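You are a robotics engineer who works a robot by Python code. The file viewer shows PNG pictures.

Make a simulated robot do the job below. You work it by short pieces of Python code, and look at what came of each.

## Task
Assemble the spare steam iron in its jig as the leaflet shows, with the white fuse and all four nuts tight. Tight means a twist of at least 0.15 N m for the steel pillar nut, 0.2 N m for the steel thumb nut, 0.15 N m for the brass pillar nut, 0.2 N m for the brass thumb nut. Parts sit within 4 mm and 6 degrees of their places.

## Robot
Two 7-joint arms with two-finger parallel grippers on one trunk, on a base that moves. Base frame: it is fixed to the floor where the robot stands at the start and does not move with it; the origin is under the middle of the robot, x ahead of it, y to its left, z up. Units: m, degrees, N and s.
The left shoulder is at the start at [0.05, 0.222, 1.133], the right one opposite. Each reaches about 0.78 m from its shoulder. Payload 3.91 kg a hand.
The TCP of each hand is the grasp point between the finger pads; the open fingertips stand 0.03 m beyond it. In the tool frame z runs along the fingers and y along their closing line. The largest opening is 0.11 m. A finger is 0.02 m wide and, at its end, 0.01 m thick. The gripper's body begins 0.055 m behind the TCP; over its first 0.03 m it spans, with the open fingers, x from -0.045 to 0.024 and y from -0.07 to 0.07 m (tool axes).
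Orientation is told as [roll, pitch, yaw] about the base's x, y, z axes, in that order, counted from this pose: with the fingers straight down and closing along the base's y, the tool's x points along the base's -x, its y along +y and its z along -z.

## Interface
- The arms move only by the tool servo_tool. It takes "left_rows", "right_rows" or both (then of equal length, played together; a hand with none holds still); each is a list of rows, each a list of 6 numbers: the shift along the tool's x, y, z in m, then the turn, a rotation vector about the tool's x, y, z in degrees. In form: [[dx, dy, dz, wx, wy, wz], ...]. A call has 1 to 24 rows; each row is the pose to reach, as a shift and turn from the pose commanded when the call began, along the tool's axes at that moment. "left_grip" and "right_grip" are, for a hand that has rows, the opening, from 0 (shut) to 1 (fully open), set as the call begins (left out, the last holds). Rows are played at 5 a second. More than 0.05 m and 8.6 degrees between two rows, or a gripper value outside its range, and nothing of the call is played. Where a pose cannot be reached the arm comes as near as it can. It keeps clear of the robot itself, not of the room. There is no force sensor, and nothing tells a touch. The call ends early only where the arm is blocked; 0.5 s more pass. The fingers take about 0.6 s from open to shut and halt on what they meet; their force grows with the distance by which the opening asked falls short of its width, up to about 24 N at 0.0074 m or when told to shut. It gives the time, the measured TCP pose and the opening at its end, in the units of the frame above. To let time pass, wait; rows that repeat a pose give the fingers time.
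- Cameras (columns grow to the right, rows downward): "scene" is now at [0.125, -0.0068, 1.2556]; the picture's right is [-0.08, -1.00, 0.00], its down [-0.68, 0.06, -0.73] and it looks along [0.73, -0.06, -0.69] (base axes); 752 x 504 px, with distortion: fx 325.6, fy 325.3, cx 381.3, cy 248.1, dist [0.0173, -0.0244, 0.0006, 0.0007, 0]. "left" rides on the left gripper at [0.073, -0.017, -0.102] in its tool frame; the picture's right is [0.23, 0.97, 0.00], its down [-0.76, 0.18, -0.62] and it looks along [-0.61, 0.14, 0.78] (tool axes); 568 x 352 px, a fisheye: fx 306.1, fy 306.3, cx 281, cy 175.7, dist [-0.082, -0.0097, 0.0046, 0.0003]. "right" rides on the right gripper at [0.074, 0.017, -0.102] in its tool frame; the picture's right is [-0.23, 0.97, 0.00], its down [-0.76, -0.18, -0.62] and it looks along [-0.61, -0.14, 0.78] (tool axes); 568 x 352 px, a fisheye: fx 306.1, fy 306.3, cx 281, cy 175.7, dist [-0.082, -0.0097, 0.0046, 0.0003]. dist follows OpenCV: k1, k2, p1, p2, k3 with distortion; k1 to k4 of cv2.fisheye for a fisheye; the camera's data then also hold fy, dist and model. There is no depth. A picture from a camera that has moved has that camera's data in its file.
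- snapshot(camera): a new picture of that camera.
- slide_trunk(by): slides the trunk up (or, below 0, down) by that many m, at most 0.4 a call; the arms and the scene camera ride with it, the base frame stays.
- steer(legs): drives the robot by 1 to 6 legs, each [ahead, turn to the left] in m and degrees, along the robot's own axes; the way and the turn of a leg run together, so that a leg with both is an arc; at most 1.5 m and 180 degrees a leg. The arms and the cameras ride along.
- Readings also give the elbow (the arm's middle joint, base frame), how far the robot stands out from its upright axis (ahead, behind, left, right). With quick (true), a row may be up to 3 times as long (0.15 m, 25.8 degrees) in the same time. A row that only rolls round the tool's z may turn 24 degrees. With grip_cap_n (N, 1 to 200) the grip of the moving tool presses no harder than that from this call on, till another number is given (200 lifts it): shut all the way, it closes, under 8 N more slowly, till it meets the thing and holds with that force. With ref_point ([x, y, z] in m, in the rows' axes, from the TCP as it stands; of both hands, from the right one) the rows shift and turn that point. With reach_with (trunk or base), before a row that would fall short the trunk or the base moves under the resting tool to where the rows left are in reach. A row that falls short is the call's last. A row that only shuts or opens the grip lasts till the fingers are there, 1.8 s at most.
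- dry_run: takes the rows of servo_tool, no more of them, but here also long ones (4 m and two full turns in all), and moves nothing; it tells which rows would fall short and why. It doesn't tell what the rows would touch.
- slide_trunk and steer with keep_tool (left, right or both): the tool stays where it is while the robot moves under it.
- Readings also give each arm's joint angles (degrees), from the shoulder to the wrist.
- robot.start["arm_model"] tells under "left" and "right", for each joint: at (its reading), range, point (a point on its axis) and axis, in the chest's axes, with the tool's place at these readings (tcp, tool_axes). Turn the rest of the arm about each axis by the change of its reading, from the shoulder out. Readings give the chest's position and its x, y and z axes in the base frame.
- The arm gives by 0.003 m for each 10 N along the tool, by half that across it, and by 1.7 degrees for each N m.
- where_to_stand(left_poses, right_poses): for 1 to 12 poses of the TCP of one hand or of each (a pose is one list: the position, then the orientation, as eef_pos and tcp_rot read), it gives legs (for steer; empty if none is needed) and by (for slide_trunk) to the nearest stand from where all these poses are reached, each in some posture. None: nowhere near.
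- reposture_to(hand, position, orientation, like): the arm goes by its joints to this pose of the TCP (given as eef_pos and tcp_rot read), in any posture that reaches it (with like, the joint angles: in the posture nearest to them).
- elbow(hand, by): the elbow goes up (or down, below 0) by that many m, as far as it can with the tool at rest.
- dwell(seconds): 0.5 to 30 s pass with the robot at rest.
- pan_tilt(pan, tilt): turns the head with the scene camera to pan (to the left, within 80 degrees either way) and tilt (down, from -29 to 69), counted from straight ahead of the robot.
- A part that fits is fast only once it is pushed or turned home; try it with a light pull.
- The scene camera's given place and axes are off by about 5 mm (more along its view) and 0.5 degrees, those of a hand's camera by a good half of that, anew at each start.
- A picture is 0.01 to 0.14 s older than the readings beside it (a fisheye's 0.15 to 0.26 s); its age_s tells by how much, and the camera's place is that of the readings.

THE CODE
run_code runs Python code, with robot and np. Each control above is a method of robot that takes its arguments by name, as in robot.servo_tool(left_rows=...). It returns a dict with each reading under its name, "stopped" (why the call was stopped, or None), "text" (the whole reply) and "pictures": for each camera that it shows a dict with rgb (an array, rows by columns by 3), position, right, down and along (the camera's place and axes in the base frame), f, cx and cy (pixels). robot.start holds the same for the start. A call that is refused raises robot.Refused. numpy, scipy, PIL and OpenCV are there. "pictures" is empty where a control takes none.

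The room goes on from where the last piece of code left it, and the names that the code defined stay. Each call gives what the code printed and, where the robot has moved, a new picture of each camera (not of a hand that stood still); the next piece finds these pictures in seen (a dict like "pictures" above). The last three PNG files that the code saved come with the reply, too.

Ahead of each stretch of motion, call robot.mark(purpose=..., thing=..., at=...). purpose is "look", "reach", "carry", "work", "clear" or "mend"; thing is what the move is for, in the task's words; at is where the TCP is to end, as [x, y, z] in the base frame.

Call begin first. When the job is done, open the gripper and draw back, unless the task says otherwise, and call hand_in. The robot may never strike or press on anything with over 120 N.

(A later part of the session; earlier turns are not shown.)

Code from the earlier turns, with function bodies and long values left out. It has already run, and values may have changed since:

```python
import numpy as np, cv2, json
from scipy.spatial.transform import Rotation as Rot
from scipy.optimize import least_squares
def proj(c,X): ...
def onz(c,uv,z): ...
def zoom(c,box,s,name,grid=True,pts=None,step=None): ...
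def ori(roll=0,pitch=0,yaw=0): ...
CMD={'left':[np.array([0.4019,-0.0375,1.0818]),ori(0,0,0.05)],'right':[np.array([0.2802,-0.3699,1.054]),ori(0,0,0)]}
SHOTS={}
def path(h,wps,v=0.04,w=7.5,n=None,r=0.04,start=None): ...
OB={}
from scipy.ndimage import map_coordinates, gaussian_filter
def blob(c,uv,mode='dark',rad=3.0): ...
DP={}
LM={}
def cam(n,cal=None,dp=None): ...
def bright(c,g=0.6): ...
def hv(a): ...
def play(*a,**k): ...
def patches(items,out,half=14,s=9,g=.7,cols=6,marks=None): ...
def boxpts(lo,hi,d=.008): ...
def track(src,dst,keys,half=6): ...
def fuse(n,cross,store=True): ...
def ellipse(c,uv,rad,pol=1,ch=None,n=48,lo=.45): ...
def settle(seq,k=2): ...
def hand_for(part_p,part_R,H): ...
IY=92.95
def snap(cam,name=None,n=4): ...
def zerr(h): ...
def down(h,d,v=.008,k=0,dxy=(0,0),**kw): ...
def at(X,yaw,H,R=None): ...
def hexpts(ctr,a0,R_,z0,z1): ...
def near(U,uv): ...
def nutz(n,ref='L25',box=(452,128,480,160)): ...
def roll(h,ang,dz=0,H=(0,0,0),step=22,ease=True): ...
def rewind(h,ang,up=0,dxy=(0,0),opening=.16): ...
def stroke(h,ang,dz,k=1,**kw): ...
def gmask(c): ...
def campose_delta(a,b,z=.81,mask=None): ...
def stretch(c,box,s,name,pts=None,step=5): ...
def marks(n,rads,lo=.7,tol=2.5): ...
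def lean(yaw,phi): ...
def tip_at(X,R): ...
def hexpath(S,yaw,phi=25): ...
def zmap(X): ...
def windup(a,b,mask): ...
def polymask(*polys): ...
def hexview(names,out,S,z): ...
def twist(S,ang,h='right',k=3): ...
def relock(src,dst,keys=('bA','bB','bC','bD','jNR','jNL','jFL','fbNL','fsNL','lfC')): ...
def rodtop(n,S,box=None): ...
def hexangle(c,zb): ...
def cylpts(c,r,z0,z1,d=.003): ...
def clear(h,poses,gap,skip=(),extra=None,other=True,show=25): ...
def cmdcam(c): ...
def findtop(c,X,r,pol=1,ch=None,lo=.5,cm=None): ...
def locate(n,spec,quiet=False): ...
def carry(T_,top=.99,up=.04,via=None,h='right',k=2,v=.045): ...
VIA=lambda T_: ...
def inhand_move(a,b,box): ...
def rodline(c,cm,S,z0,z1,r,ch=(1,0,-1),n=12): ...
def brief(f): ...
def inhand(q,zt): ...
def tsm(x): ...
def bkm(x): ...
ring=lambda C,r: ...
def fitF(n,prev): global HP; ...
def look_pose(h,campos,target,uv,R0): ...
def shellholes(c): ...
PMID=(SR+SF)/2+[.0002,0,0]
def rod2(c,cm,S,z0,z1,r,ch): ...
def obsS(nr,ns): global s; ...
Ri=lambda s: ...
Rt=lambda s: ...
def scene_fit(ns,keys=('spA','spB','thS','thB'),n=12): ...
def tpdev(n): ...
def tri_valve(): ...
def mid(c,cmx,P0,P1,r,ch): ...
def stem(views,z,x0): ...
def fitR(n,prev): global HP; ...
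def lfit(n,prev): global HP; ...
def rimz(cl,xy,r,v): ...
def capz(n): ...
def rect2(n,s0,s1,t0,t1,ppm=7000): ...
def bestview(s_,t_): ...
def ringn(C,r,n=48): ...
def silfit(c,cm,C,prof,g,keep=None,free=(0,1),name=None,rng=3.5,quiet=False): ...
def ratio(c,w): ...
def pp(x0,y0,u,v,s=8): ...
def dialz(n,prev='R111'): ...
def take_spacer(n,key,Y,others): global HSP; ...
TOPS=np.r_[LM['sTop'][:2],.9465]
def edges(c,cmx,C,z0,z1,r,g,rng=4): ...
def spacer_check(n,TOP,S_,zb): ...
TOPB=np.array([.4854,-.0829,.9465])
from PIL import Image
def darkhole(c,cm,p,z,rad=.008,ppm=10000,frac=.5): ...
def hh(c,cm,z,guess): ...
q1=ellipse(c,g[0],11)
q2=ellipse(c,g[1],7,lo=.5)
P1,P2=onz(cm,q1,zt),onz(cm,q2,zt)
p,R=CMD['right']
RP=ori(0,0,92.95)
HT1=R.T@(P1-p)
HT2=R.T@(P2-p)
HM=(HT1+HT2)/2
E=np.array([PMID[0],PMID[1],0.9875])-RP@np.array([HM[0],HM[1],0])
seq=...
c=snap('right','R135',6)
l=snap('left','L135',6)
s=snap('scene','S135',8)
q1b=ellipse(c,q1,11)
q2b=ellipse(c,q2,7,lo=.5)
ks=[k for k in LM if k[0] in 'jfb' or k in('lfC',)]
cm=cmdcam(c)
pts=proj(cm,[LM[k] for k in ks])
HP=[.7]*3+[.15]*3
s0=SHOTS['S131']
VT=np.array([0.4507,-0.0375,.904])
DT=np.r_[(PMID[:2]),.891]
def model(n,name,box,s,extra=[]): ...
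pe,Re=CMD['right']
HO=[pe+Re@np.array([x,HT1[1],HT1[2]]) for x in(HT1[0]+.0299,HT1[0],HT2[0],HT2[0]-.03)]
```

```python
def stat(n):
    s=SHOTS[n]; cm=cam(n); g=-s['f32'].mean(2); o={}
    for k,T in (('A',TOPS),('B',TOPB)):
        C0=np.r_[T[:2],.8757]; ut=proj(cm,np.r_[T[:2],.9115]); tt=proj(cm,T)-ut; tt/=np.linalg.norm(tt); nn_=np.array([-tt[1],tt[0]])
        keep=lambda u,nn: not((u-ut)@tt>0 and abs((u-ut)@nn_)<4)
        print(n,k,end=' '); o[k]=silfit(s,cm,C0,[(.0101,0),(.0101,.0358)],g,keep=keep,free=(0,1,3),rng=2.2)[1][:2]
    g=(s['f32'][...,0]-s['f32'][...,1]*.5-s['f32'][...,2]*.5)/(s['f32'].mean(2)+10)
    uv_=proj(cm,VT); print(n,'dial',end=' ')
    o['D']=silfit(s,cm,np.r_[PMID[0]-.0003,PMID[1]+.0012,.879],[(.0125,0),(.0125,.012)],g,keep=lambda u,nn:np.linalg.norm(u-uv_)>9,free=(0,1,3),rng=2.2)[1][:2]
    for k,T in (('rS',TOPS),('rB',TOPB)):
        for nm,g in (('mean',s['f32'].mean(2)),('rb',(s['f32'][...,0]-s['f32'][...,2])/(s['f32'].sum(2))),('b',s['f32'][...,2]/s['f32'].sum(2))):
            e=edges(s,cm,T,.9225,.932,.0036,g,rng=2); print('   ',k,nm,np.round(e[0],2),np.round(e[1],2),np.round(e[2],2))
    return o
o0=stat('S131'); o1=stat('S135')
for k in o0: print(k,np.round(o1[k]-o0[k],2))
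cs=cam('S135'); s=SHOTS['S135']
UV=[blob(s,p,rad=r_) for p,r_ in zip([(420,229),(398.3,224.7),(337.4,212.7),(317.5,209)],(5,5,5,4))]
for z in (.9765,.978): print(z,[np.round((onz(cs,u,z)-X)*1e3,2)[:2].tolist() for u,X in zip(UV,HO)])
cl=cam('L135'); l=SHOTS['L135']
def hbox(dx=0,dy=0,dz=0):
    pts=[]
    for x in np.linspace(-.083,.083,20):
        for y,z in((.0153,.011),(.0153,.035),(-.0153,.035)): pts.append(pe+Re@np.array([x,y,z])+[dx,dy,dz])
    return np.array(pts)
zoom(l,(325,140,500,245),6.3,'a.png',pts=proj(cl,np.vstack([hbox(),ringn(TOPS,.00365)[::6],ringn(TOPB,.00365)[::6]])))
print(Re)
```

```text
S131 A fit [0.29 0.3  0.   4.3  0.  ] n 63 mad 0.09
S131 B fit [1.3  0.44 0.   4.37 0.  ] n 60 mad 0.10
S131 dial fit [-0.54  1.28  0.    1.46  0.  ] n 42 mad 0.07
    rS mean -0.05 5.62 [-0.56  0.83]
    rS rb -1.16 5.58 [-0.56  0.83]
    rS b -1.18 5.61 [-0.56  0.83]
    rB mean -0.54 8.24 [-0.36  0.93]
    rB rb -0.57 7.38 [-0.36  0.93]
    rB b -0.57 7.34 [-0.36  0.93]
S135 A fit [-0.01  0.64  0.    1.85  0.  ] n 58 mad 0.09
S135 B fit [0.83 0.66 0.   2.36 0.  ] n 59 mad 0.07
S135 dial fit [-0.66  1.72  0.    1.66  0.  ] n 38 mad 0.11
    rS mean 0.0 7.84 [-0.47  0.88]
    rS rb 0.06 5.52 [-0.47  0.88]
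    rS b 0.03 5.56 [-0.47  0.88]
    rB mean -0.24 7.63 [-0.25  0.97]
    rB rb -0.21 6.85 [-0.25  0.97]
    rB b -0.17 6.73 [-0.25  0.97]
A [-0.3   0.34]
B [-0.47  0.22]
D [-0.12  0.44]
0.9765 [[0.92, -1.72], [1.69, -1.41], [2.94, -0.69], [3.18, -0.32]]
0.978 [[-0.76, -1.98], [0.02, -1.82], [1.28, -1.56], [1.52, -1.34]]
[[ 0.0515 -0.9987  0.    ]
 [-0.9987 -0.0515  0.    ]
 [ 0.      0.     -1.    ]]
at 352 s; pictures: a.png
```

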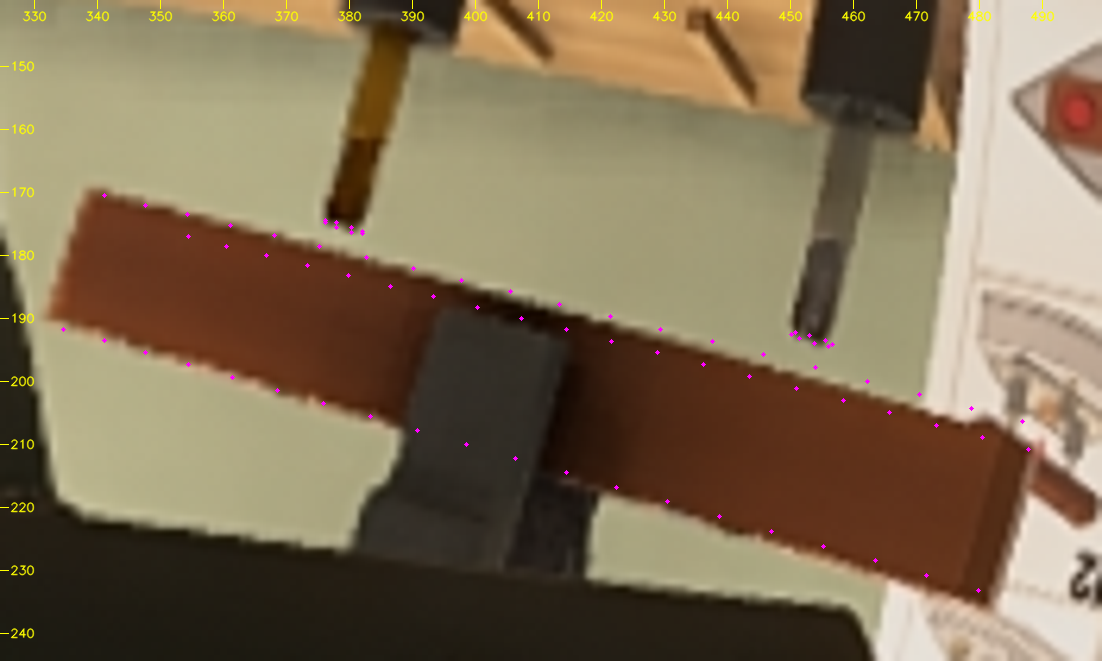

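```python
def edge_pts(l,cl,P,g,sign,rng=4):
    U=proj(cl,P); t=U[-1]-U[0]; t/=np.linalg.norm(t); nn=np.array([-t[1],t[0]]); E=[]
    for u in U:
        o=np.arange(-rng,rng,.05); v=np.mean([map_coordinates(g,[u[1]+o*nn[1]+k*t[1],u[0]+o*nn[0]+k*t[0]],order=3) for k in(-1.5,-.5,.5,1.5)],0); d=np.abs(np.gradient(v)); d=np.clip(d-.5*d.max(),0,None); E.append(u+nn*(o*d).sum()/d.sum())
    return np.array(E),nn
def handle_fit(ns,nl,UV,soff=(-.3e-3,.35e-3,0)):
    cs=cam(ns); cl=cam(nl); l=SHOTS[nl]; pe,Re=CMD['right']; g=l['f32'][...,1]
    xb=np.r_[np.linspace(.075,.02,12),np.linspace(-.02,-.068,12)]; xt=np.r_[np.linspace(.062,.042,8),np.linspace(-.012,-.055,10)]
    xb=xb[(np.abs(xb-.036)>.009)&(np.abs(xb+.05)>.008)] if False else xb
    Tb=np.array([[x,.0153,.035] for x in xb]); Tt=np.array([[x,-.0153,.011] for x in np.r_[np.linspace(.08,.055,8),np.linspace(-.002,-.05,10)]])
    Eb,nb=edge_pts(l,cl,Tb@Re.T+pe,g,1); Et,nt=edge_pts(l,cl,Tt@Re.T+pe,g,1)
    TH=np.array([[x,HT1[1],.011] for x in(HT1[0]+.0299,HT1[0],HT2[0],HT2[0]-.03)])
    c0=pe+Re@[0,0,.023]
    def W(x,T):
        Q=Rot.from_euler('xz',[x[3],x[4]],degrees=True).as_matrix(); return (T@Re.T+pe-c0)@Q.T+c0+x[:3]*1e-3
    def f(x):
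        tb=Tb+[0,0,x[5]*1e-3]
        return np.r_[(proj(cs,W(x,TH)+soff)-UV).ravel()/.15,(proj(cl,W(x,tb))-Eb)@nb/.4,(proj(cl,W(x,Tt))-Et)@nt/.4,x[5]/1.]
    s_=least_squares(f,np.zeros(6),loss='soft_l1'); x=s_.x
    print('dx dy dz roll yaw dthick',np.round(x,2)); print(np.round(s_.fun,1))
    for T,P in ((TH[1],TOPB),(TH[2],TOPS)):
        print('top',np.round((W(x,T[None])[0]-P)*1e3,2),'bottom',np.round((W(x,(T+[0,0,.024])[None])[0]-P)*1e3,2))
    zoom(l,(325,140,500,245),6.3,'a.png',pts=np.vstack([Eb,Et]))
    return x
x=handle_fit('S135','L135',np.array(UV))
# right camera landmarks
c=SHOTS['R135']
zoom(bright(c,.7),(110,70,160,130),12,'b.png'); zoom(bright(c,.7),(300,50,390,155),9,'c.png')
```

```text
dx dy dz roll yaw dthick [ 2.89 -1.23 -0.38  1.12  0.43 -0.81]
[-1.4 -1.  -0.1  0.5  0.5  0.6  0.6  0.1 -0.5 -0.2 -0.4 -0.3 -0.1 -0.3 -0.   0.6  4.2 -0.1  0.1 -0.6  0.  -0.1 -0.4 -0.4 -0.3 -0.1  4.1  0.2  0.3
  0.1  0.2 -0.1 -0.1 -0.3  0.4  0.5  0.7  0.7  0.3 -1.3 -0.7 -0.1 -0.6  0.1  0.7  0.4 -1.1  0.3  0.3  0.5 -0.8]
top [ 3.13 -1.28 28.77] bottom [ 3.13 -0.81  4.77]
top [ 2.49 -1.55 30.46] bottom [ 2.48 -1.08  6.46]
at 352 s; pictures: a.png, b.png, c.png
```

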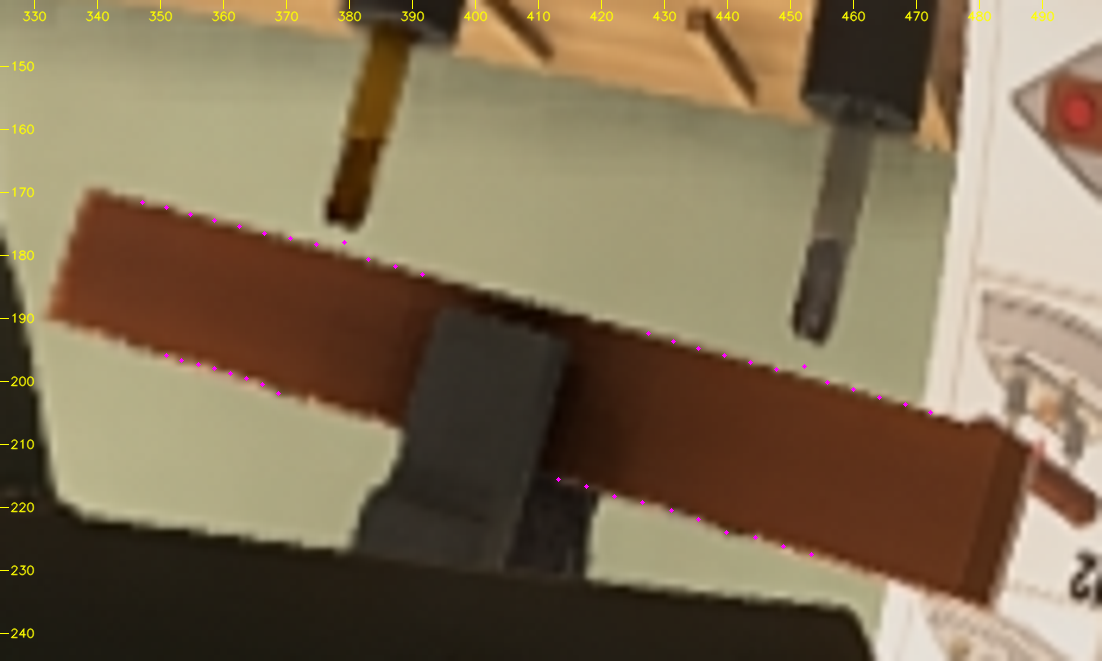

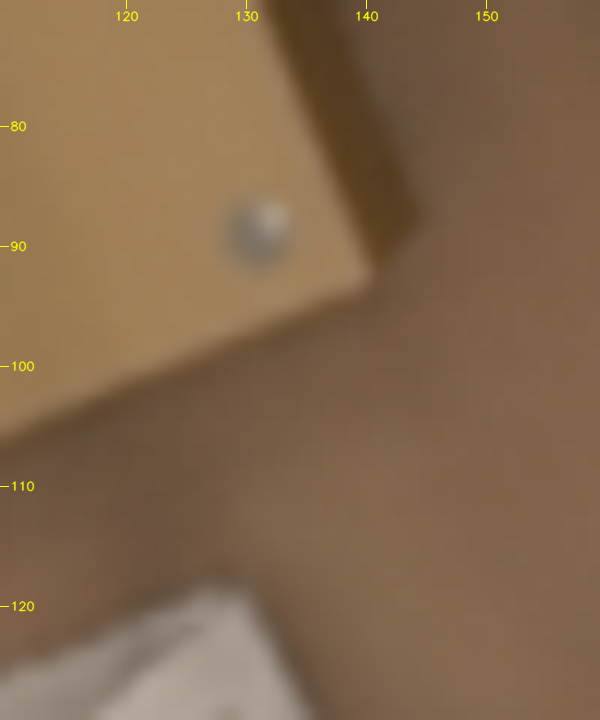

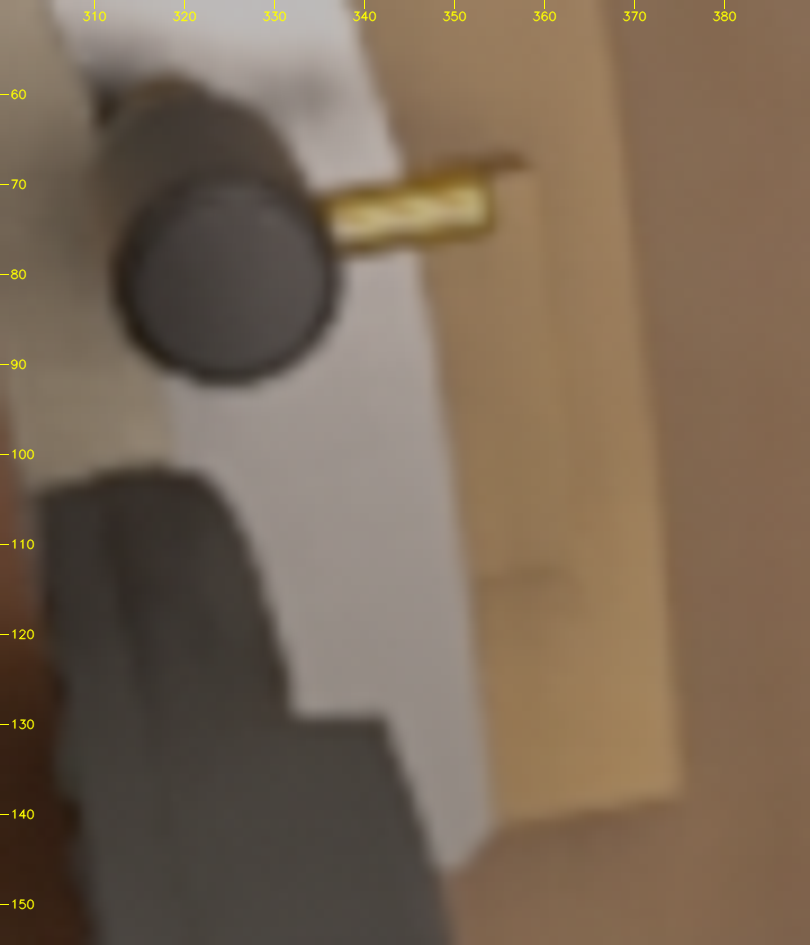

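```python
c=snap('right','R136',16); DP['R136']=np.zeros(6); cm=cmdcam(c)
ims=[]
H1=pe+Re@HT1
def ov(dx,dy):
    return np.vstack([ringn(H1,.0044),ringn(H1-[0,0,.024],.0044),ringn(TOPB-[dx,dy,0],.00365)])
a=np.clip((c['f32']/255*2.2)**.7*255,0,255).astype(np.uint8)
zoom(a,(230,30,275,72),20,'a.png',pts=proj(cm,ov(0,0)))
zoom(a,(230,30,275,72),20,'b.png',pts=proj(cm,ov(.0026,-.0012)))
print([n for n in SHOTS if n[0]=='R'][-16:])
patches([(n,np.vstack([ringn(VT,.0075)[::4]])) for n in ['R113','R114','R118','R119','R122','R123','R124','R125','R126','R127','R136'] if n in SHOTS],'c.png',half=24,s=6,cols=4)
```

```text
['R111', 'R112', 'R113', 'R114', 'R115', 'R116', 'R117', 'R119', 'R120', 'R121', 'R131', 'R132', 'R133', 'R134', 'R135', 'R136']
at 352 s; pictures: a.png, b.png, c.png
```

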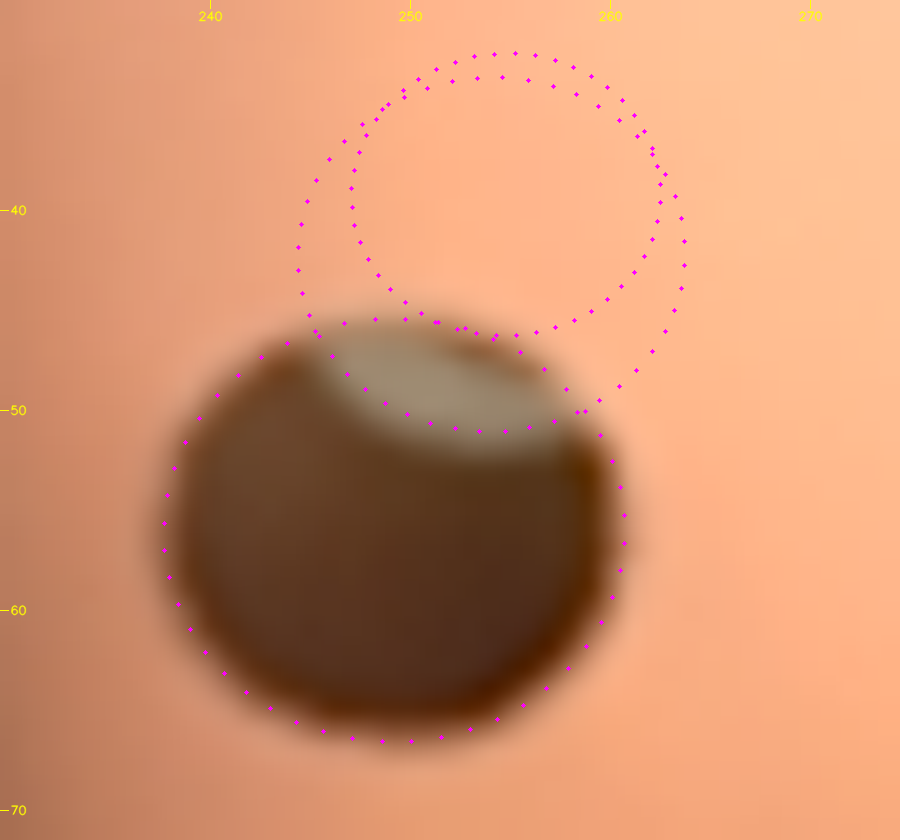

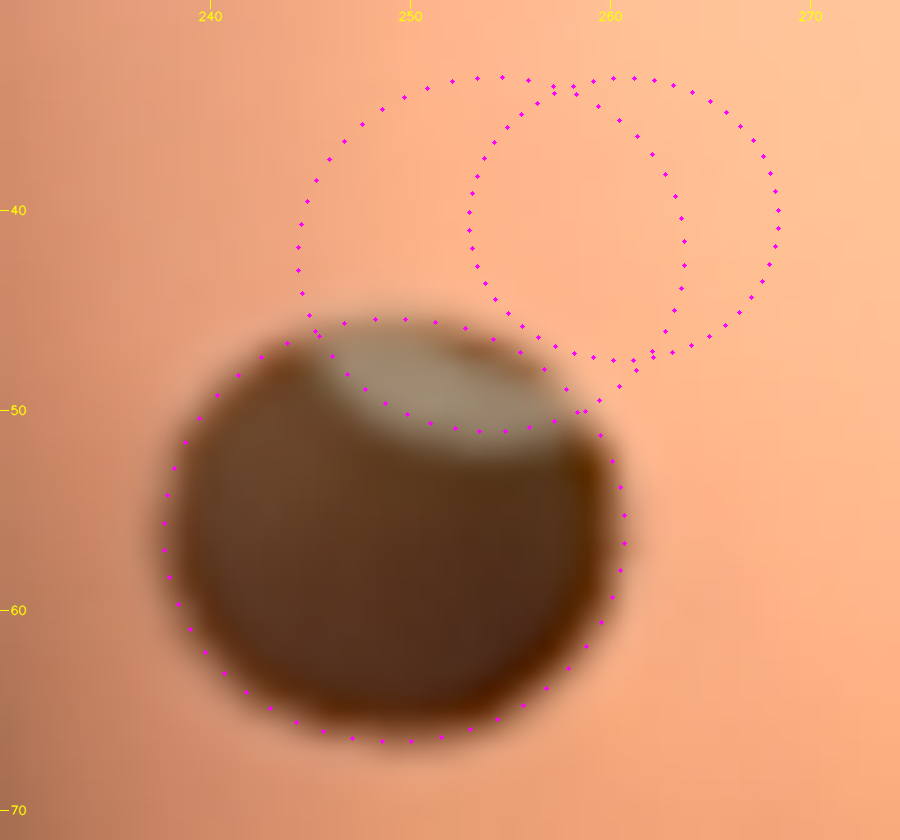

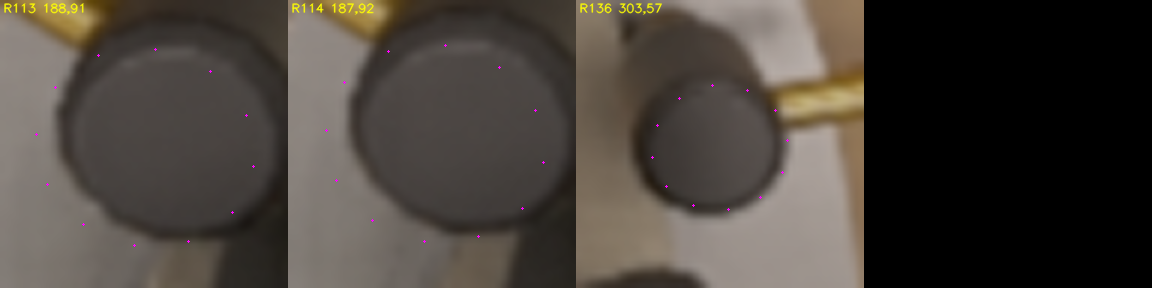

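```python
pe,Re=CMD['right']; c0=pe+Re@[0,0,.023]
Q=Rot.from_euler('xz',[-1.0,-.2],degrees=True).as_matrix()
pn=c0+Q@(pe-c0)+[-.0005,.00135,-.004]; Rn=Q@Re
robot.mark(purpose='carry',thing='handle',at=[pn[0],pn[1],.9465])
r=play(right=settle(path('right',[(pn,Rn)],n=2),3))
c=snap('right','R137',16); l=snap('left','L137',6); s=snap('scene','S137',8); DP['R137']=np.zeros(6); DP['S137']=np.zeros(6)
cm=cmdcam(c); pe,Re=CMD['right']; H1=pe+Re@HT1
a=np.clip((c['f32']/255*2.2)**.7*255,0,255).astype(np.uint8)
zoom(a,(230,30,275,72),20,'b.png',pts=proj(cm,ov(0,0)))
HP=[1.5]*3+[.25]*3; lfit('L137','L135'); HP=[.7]*3+[.15]*3
o2=stat('S137')
for k in o0: print(k,np.round(o2[k]-o0[k],2))
so=np.mean([o2[k]-o0[k] for k in o0],0)
cs=cam('S137'); HO=[pe+Re@np.array([x,HT1[1],HT1[2]]) for x in(HT1[0]+.0299,HT1[0],HT2[0],HT2[0]-.03)]
UV=[blob(s,proj(cs,X),rad=r_) for X,r_ in zip(HO,(5,5,5,4))]
x=handle_fit('S137','L137',np.array(UV),soff=np.r_[so*1e-3,0])
```

```text
t=352.8 right: cmd [ 0.4828 -0.0374  0.9835] err mm [-0.4 -1.1  2.3] deg [ 0.6 -0.1 -0.1] gap 0.0293 q [81.4, 62.9, -73.3, 119.4, -88.9, 100.2, -158.1]
L137 dp [-0.65  0.62 -0.75  0.05  0.15  0.15] res [ 0.3  0.5  0.3  0.2  0.6 -0.7 -0.2 -0.9 -0.   0.4 -1.2 -0.7  0.3  0.5  0.4  0.3]
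S137 A fit [-0.01  0.58  0.    1.73  0.  ] n 58 mad 0.08
S137 B fit [0.81 0.65 0.   2.19 0.  ] n 59 mad 0.06
S137 dial fit [-0.72  1.61  0.    1.03  0.  ] n 38 mad 0.11
    rS mean -0.0 7.66 [-0.47  0.88]
    rS rb 0.02 7.49 [-0.47  0.88]
    rS b 0.02 7.47 [-0.47  0.88]
    rB mean -0.02 6.53 [-0.25  0.97]
    rB rb 0.18 5.58 [-0.25  0.97]
    rB b 0.18 5.56 [-0.25  0.97]
A [-0.3   0.28]
B [-0.49  0.21]
D [-0.18  0.33]
dx dy dz roll yaw dthick [ 3.69 -0.65 -1.14  1.09  0.08 -1.36]
[-2.  -0.8 -0.5  0.3  0.9  0.1  1.1  1.1 -0.7  0.2 -0.1 -0.8 -0.  -0.1  0.1 -0.8  1.9 -0.2  0.2 -0.1  0.1 -0.2 -0.3 -0.4 -0.3 -0.5  1.9  0.1  0.3
  0.4  0.2  0.1 -0.2 -0.3  0.4  0.2  0.5  0.4  0.6 -1.  -0.7 -0.9 -1.8  0.7  0.8  0.6  0.7 -0.2  0.6  0.3 -1.4]
top [ 3.01  0.84 24.8 ] bottom [3.01 0.88 0.8 ]
top [ 3.19  0.64 24.93] bottom [3.19 0.67 0.93]
at 353 s; pictures: scene, right, b.png, a.png
```

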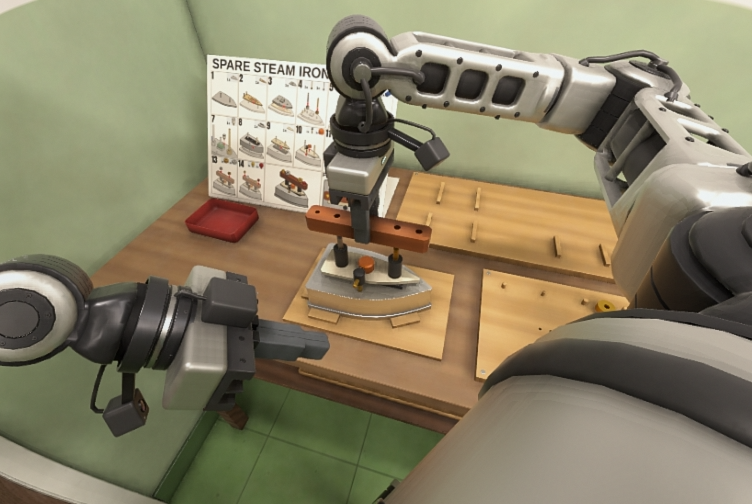

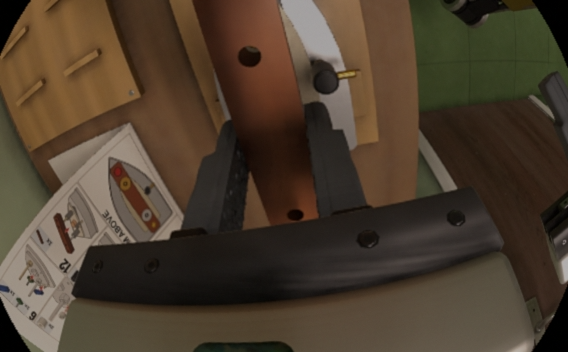

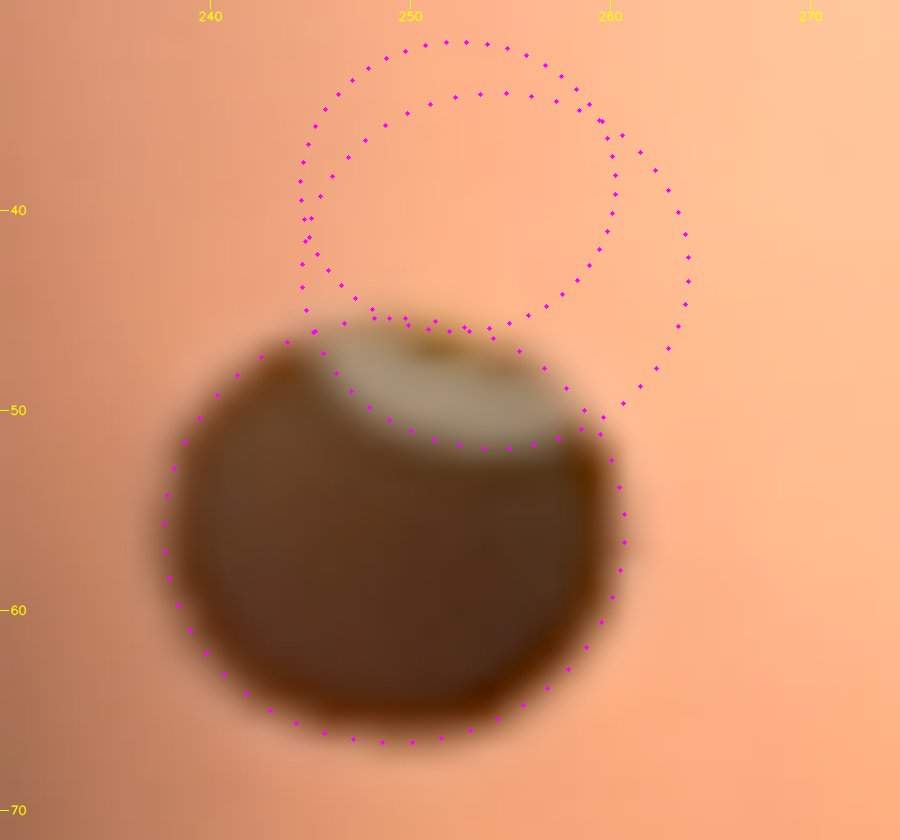

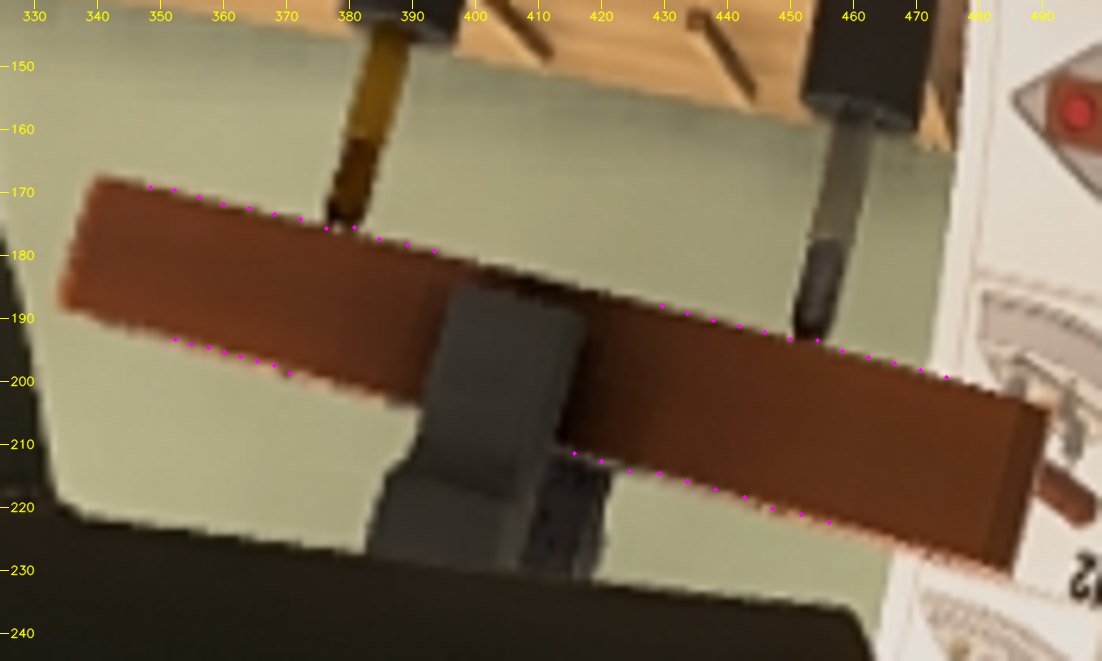

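```python
def crop(n,box=(240,40,264,58),s=28):
    a=SHOTS[n]['f32'][box[1]:box[3],box[0]:box[2]]; ref=SHOTS[n]['f32'][36:42,240:262].mean()
    return a/ref
A6,A7=crop('R136'),crop('R137')
print(np.round(A6.mean(2)[4:15,4:21]*100).astype(int)); print(np.round(A7.mean(2)[4:15,4:21]*100).astype(int))
up=lambda a:cv2.resize(np.clip(a,0,255).astype(np.uint8),None,fx=22,fy=22,interpolation=cv2.INTER_NEAREST)
Image.fromarray(np.vstack([np.hstack([up(A6*190),up(A7*190)]),np.hstack([up(crop('R134')*190),up(128+(A7-A6)*400)])])).save('a.png')
zoom(SHOTS['L137'],(335,160,385,205),20,'b.png')
s=SHOTS['S137']; cs=cam('S137')
# near face edges in the scene picture
for nm,y,z,g in (('near top',.0153,.011,s['f32'][...,0]),('near bottom',.0153,.035,s['f32'][...,1]),('far top',-.0153,.011,s['f32'][...,0]-s['f32'][...,1])):
    for xs in (np.linspace(.052,.075,8),np.linspace(.016,.034,8),np.linspace(-.075,-.055,8)):
        P=np.array([[x_,y,z] for x_ in xs])@Re.T+pe; E,nn=edge_pts(s,cs,P,g,1,rng=3.5); d=(E-proj(cs,P))@nn; k=((proj(cs,P+[.001,0,0])-proj(cs,P))@nn).mean()
        print(nm,round(xs.mean(),3),'dx-equiv mm',np.round(np.median(d)/k,2),'sd',np.round(d.std()/abs(k),2))
```

```text
[[ 92  94  95  97  97  97  99 101 102 103 104 104 103 103 104 105 105]
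 [ 91  91  91  90  87  87  87  88  90  96 101 103 104 104 104 104 105]
 [ 78  71  68  67  66  64  63  61  63  72  81  90  99 103 104 105 105]
 [ 45  46  55  62  62  61  60  56  49  43  46  60  79  94 103 106 106]
 [ 26  32  45  60  62  62  62  62  60  53  49  47  52  75  95 105 106]
 [ 26  27  35  48  59  63  63  63  63  60  58  56  56  66  85 100 106]
 [ 27  26  28  35  46  55  60  62  61  61  59  59  59  61  69  86 103]
 [ 27  25  25  26  31  38  44  48  50  54  55  53  50  47  44  60  87]
 [ 26  26  24  23  22  23  27  30  33  37  37  35  32  29  23  31  62]
 [ 26  25  24  23  21  20  20  21  21  20  20  20  19  19  16  18  46]
 [ 25  24  23  22  21  21  20  19  18  18  17  17  18  18  17  17  42]]
[[ 93  94  96  97  97  97  99 101 102 103 104 106 105 105 106 107 107]
 [ 91  91  91  91  87  85  87  91  94  99 103 105 104 105 106 107 107]
 [ 79  74  73  71  68  64  62  63  70  82  91  95 100 105 107 107 107]
 [ 45  49  60  68  67  62  53  43  46  57  65  71  85  99 106 108 108]
 [ 25  32  48  65  69  67  63  60  60  58  53  53  63  83  98 107 109]
 [ 24  26  36  52  64  67  68  68  67  64  61  60  62  71  87 101 109]
 [ 26  25  28  36  50  58  64  67  67  66  65  63  64  65  71  87 105]
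 [ 26  25  24  26  32  40  46  51  55  58  59  58  55  51  45  60  89]
 [ 26  25  23  22  23  23  27  31  35  39  39  38  35  31  23  32  63]
 [ 25  24  23  22  21  20  20  20  20  21  20  20  19  18  16  18  48]
 [ 24  23  22  21  22  21  20  19  19  18  17  17  18  18  17  17  44]]
near top 0.064 dx-equiv mm 0.39 sd 0.19
near top 0.025 dx-equiv mm 0.94 sd 0.07
near top -0.065 dx-equiv mm 2.95 sd 0.18
near bottom 0.064 dx-equiv mm 0.6 sd 0.68
near bottom 0.025 dx-equiv mm 1.63 sd 0.08
near bottom -0.065 dx-equiv mm 3.42 sd 0.05
far top 0.064 dx-equiv mm -5.38 sd 2.52
far top 0.025 dx-equiv mm -3.93 sd 2.68
far top -0.065 dx-equiv mm 2.53 sd 0.17
at 353 s; pictures: a.png, b.png
```

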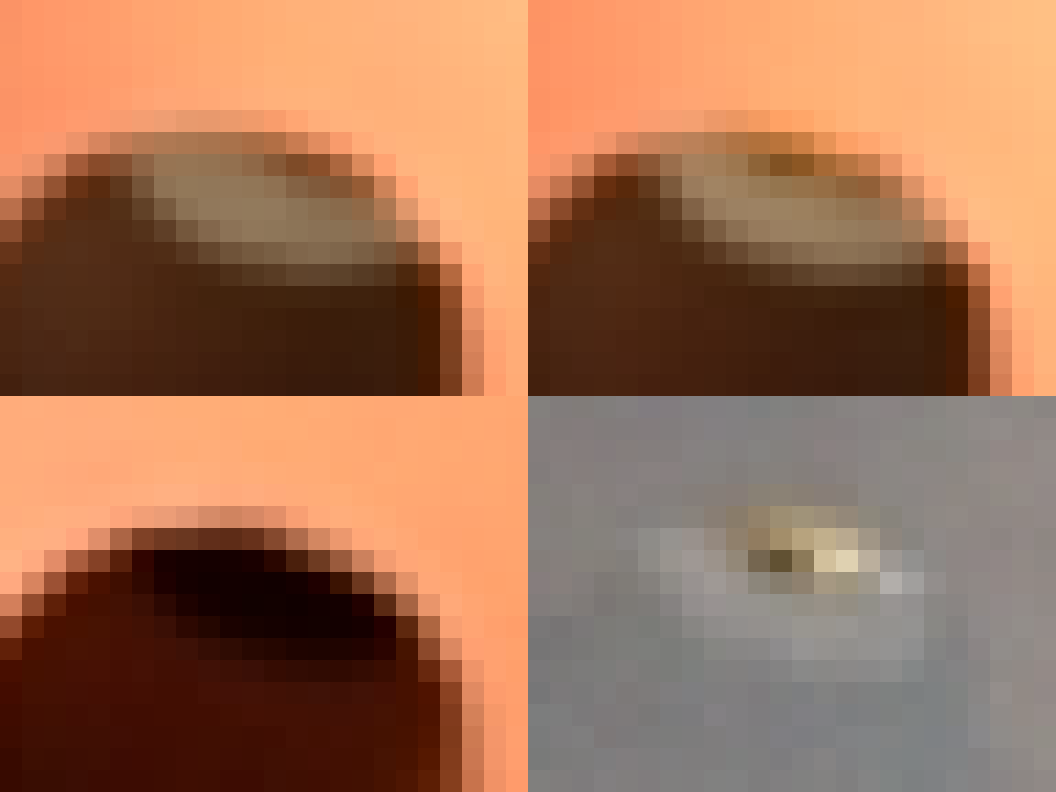

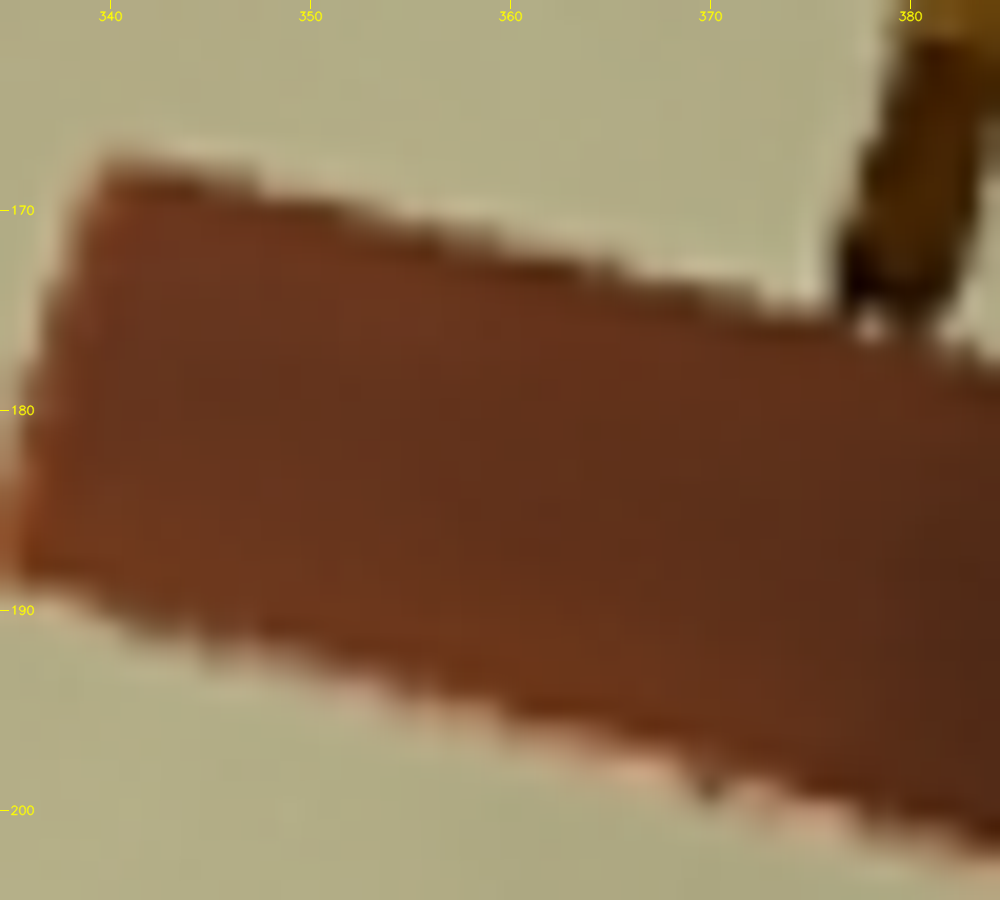

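```python
r=down('right',.008,v=.003,k=2,dxy=(-.001,-.0002))
print('zerr',zerr('right'))
c=snap('right','R138',8); l=snap('left','L138',6)
print(ellipse(c,q1,11)-q1,ellipse(c,q2,7,lo=.5)-q2)
zoom(l,(325,120,500,245),6,'a.png')
a=np.clip((c['f32']/255*2.2)**.7*255,0,255).astype(np.uint8); zoom(a,(230,30,275,72),16,'b.png')
```

```text
t=354.1 right: cmd [ 0.4818 -0.0376  0.9755] err mm [-0.6 -2.   3.6] deg [ 0.6 -0.1 -0.1] gap 0.0293 q [80.4, 63.0, -73.8, 119.7, -89.9, 99.2, -158.1]
zerr 3.6035030114028865
[-0.0133 -0.1169] [-0.0613 -0.0114]
at 354 s; pictures: scene, right, a.png, b.png
```

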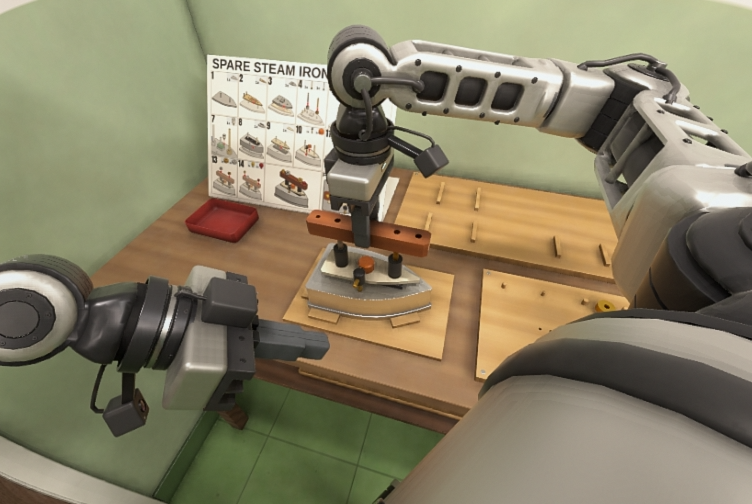

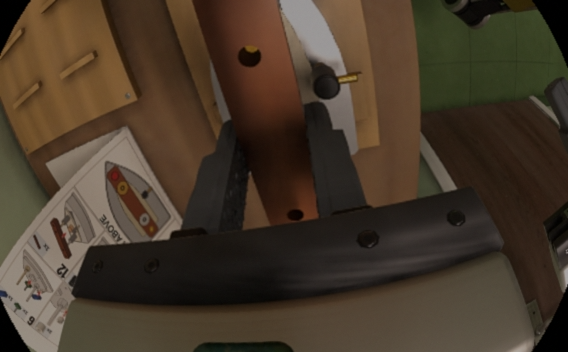

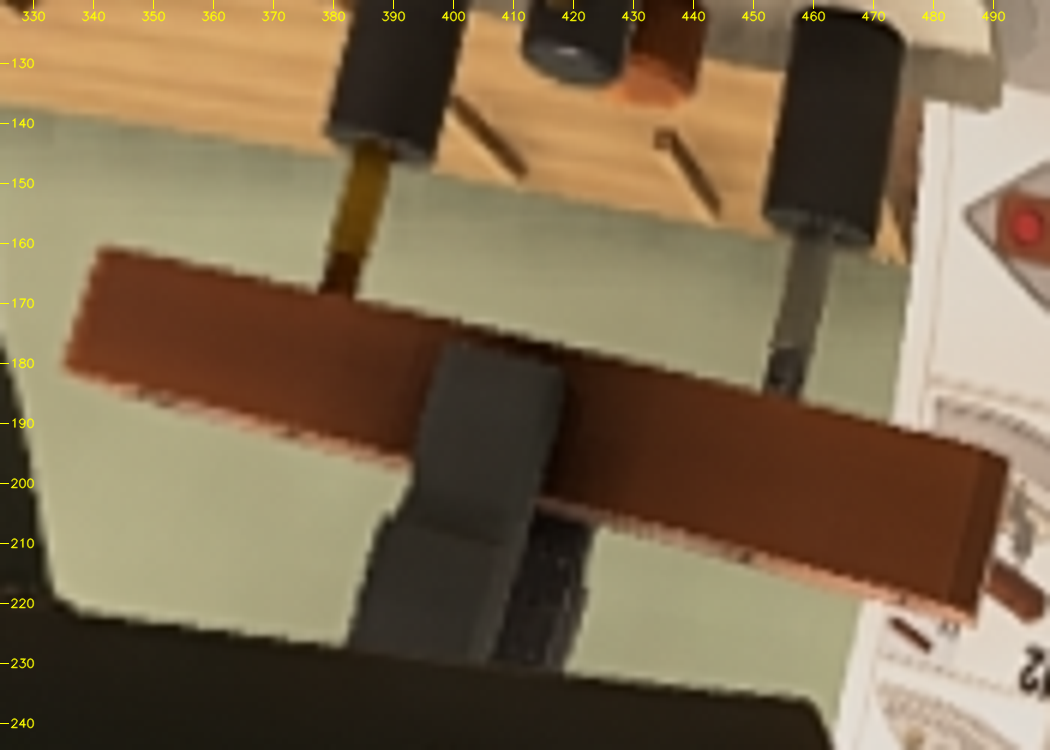

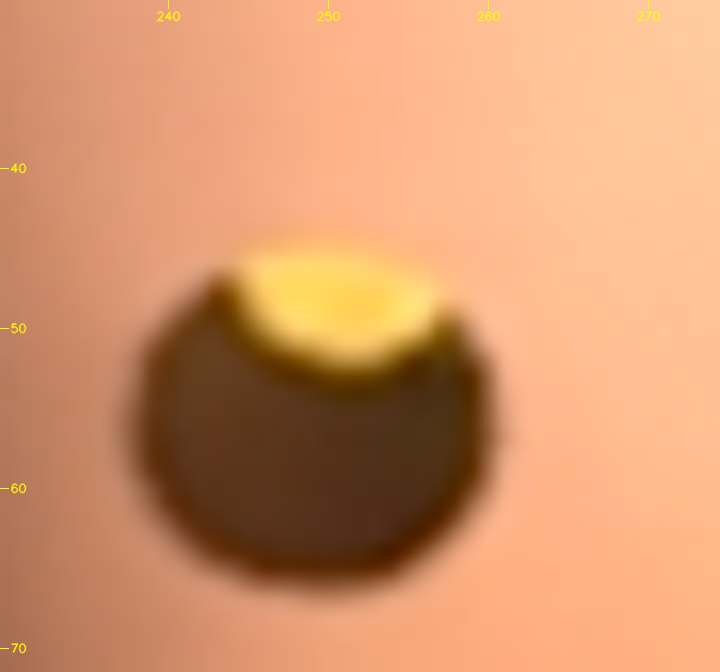

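```python
def hz(nl,prev):
    global HP
    HP=[1.5]*3+[.25]*3; lfit(nl,prev); HP=[.7]*3+[.15]*3
    cl=cam(nl); l=SHOTS[nl]; pe,Re=CMD['right']; out=[]
    for xs in (np.linspace(.075,.058,8),np.linspace(-.016,-.034,8),np.linspace(-.06,-.075,6)):
        for z in (.035,.011):
            P=np.array([[x_,.0153,z] for x_ in xs])@Re.T+pe; E,nn=edge_pts(l,cl,P,l['f32'][...,1],1,rng=4); d=(E-proj(cl,P))@nn; k=((proj(cl,P+[0,0,.001])-proj(cl,P))@nn).mean()
            out.append(round(P[:,2].mean()+np.median(d)/k*1e-3,4))
    print('bottom/top z front,mid,rear',out)
hz('L138','L137')
r=down('right',.030,v=.007,k=2,dxy=(.0004,0))
print('zerr',zerr('right'))
c=snap('right','R139',8); l=snap('left','L139',6); hz('L139','L138')
print(ellipse(c,q2,7,lo=.5)-q2)
zoom(l,(325,100,510,225),6,'a.png')
```

```text
L138 dp [-0.62  0.65 -0.75  0.04  0.16  0.14] res [ 0.3  0.5  0.3  0.2  0.6 -0.8 -0.2 -0.9 -0.   0.5 -1.2 -0.7  0.3  0.6  0.4  0.2]
bottom/top z front,mid,rear [np.float64(0.9415), np.float64(0.9662), np.float64(0.9417), np.float64(0.9656), np.float64(0.9418), np.float64(0.9652)]
t=355.8 right: cmd [ 0.4822 -0.0376  0.9455] err mm [ 0.7 -2.4  3.4] deg [ 0.9  0.1 -0.2] gap 0.0292 q [76.9, 63.5, -75.4, 119.7, -93.5, 95.4, -158.9]
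zerr 3.4035030114029086
L139 dp [-0.73  0.46 -0.76  0.05  0.13  0.14] res [ 0.5  0.3  0.3  0.3  0.7 -0.7 -0.3 -0.9  0.1  0.5 -1.  -0.7  0.2  0.5 -0.1  0.4]
bottom/top z front,mid,rear [np.float64(0.9105), np.float64(0.9388), np.float64(0.9127), np.float64(0.9367), np.float64(0.9105), np.float64(0.9344)]
[-0.3325 -4.8801]
at 356 s; pictures: scene, right, a.png
```

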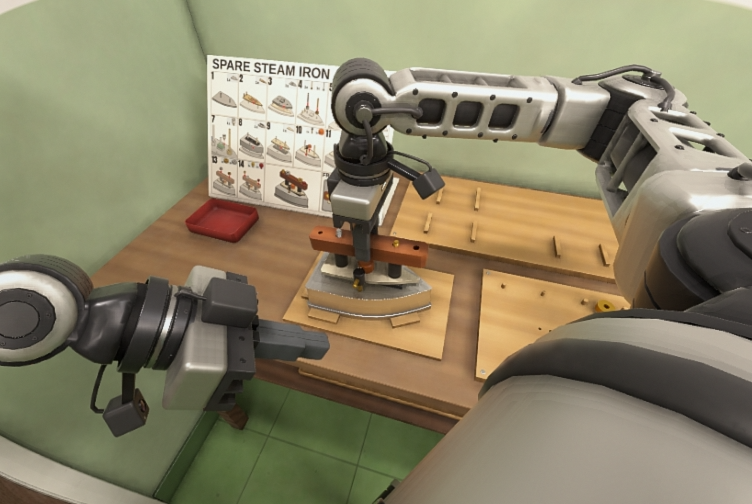

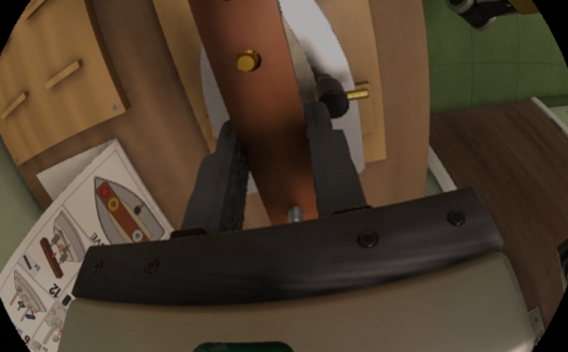

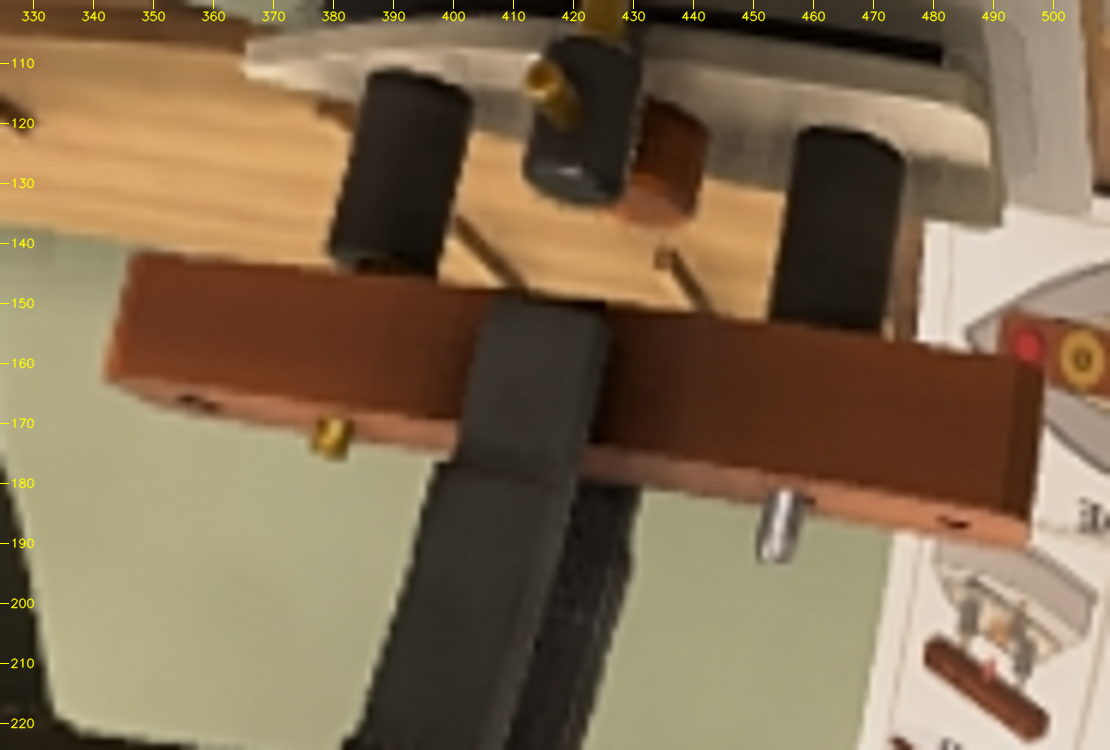

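```python
pe,Re=CMD['right']; piv=np.array([TOPS[0],TOPS[1]+.004,.9115])
Q=Rot.from_euler('x',3.0,degrees=True).as_matrix()
pn=piv+Q@(pe-piv)+[0,-.0006,0]; Rn=Q@Re
robot.mark(purpose='mend',thing='handle',at=pn.tolist())
r=play(right=settle(path('right',[(pn,Rn)],n=3),3))
c=snap('right','R140',8); l=snap('left','L140',6)
def hz2(nl,prev,zb=.9115):
    global HP
    HP=[1.5]*3+[.25]*3; lfit(nl,prev); HP=[.7]*3+[.15]*3
    cl=cam(nl); l=SHOTS[nl]; ax=hv(IY); sd=hv(IY+90); out=[]
    for xs in (np.linspace(-.078,-.062,8),np.linspace(.016,.03,8),np.linspace(.06,.075,6)):
        for z in (zb,zb+.024):
            P=np.array([np.r_[PMID[:2],z]+ax*x_+sd*.0153 for x_ in xs]); E,nn=edge_pts(l,cl,P,l['f32'][...,1],1,rng=3 if z>zb else 5); d=(E-proj(cl,P))@nn; k=((proj(cl,P+[0,0,.001])-proj(cl,P))@nn).mean()
            out.append(round(float(z+np.median(d)/k*1e-3),4))
    print('bottom/top z front,mid,rear',out)
hz2('L140','L139')
zoom(l,(325,100,510,225),6,'a.png')
```

```text
t=357.1 right: cmd [ 0.4822 -0.04    0.9431] err mm [ 0.9 -1.3  3.6] deg [ 0.8 -0.1 -0.1] gap 0.0293 q [75.8, 65.8, -75.0, 121.9, -94.9, 92.2, -159.2]
L140 dp [-0.73  0.64 -0.7   0.05  0.14  0.14] res [ 0.4  0.5  0.3  0.2  0.5 -0.7 -0.2 -0.9  0.1  0.6 -1.1 -0.7  0.4  0.6  0.1  0.2]
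bottom/top z front,mid,rear [0.9111, 0.9361, 0.9108, 0.9348, 0.9113, 0.9349]
at 357 s; pictures: scene, right, a.png
```

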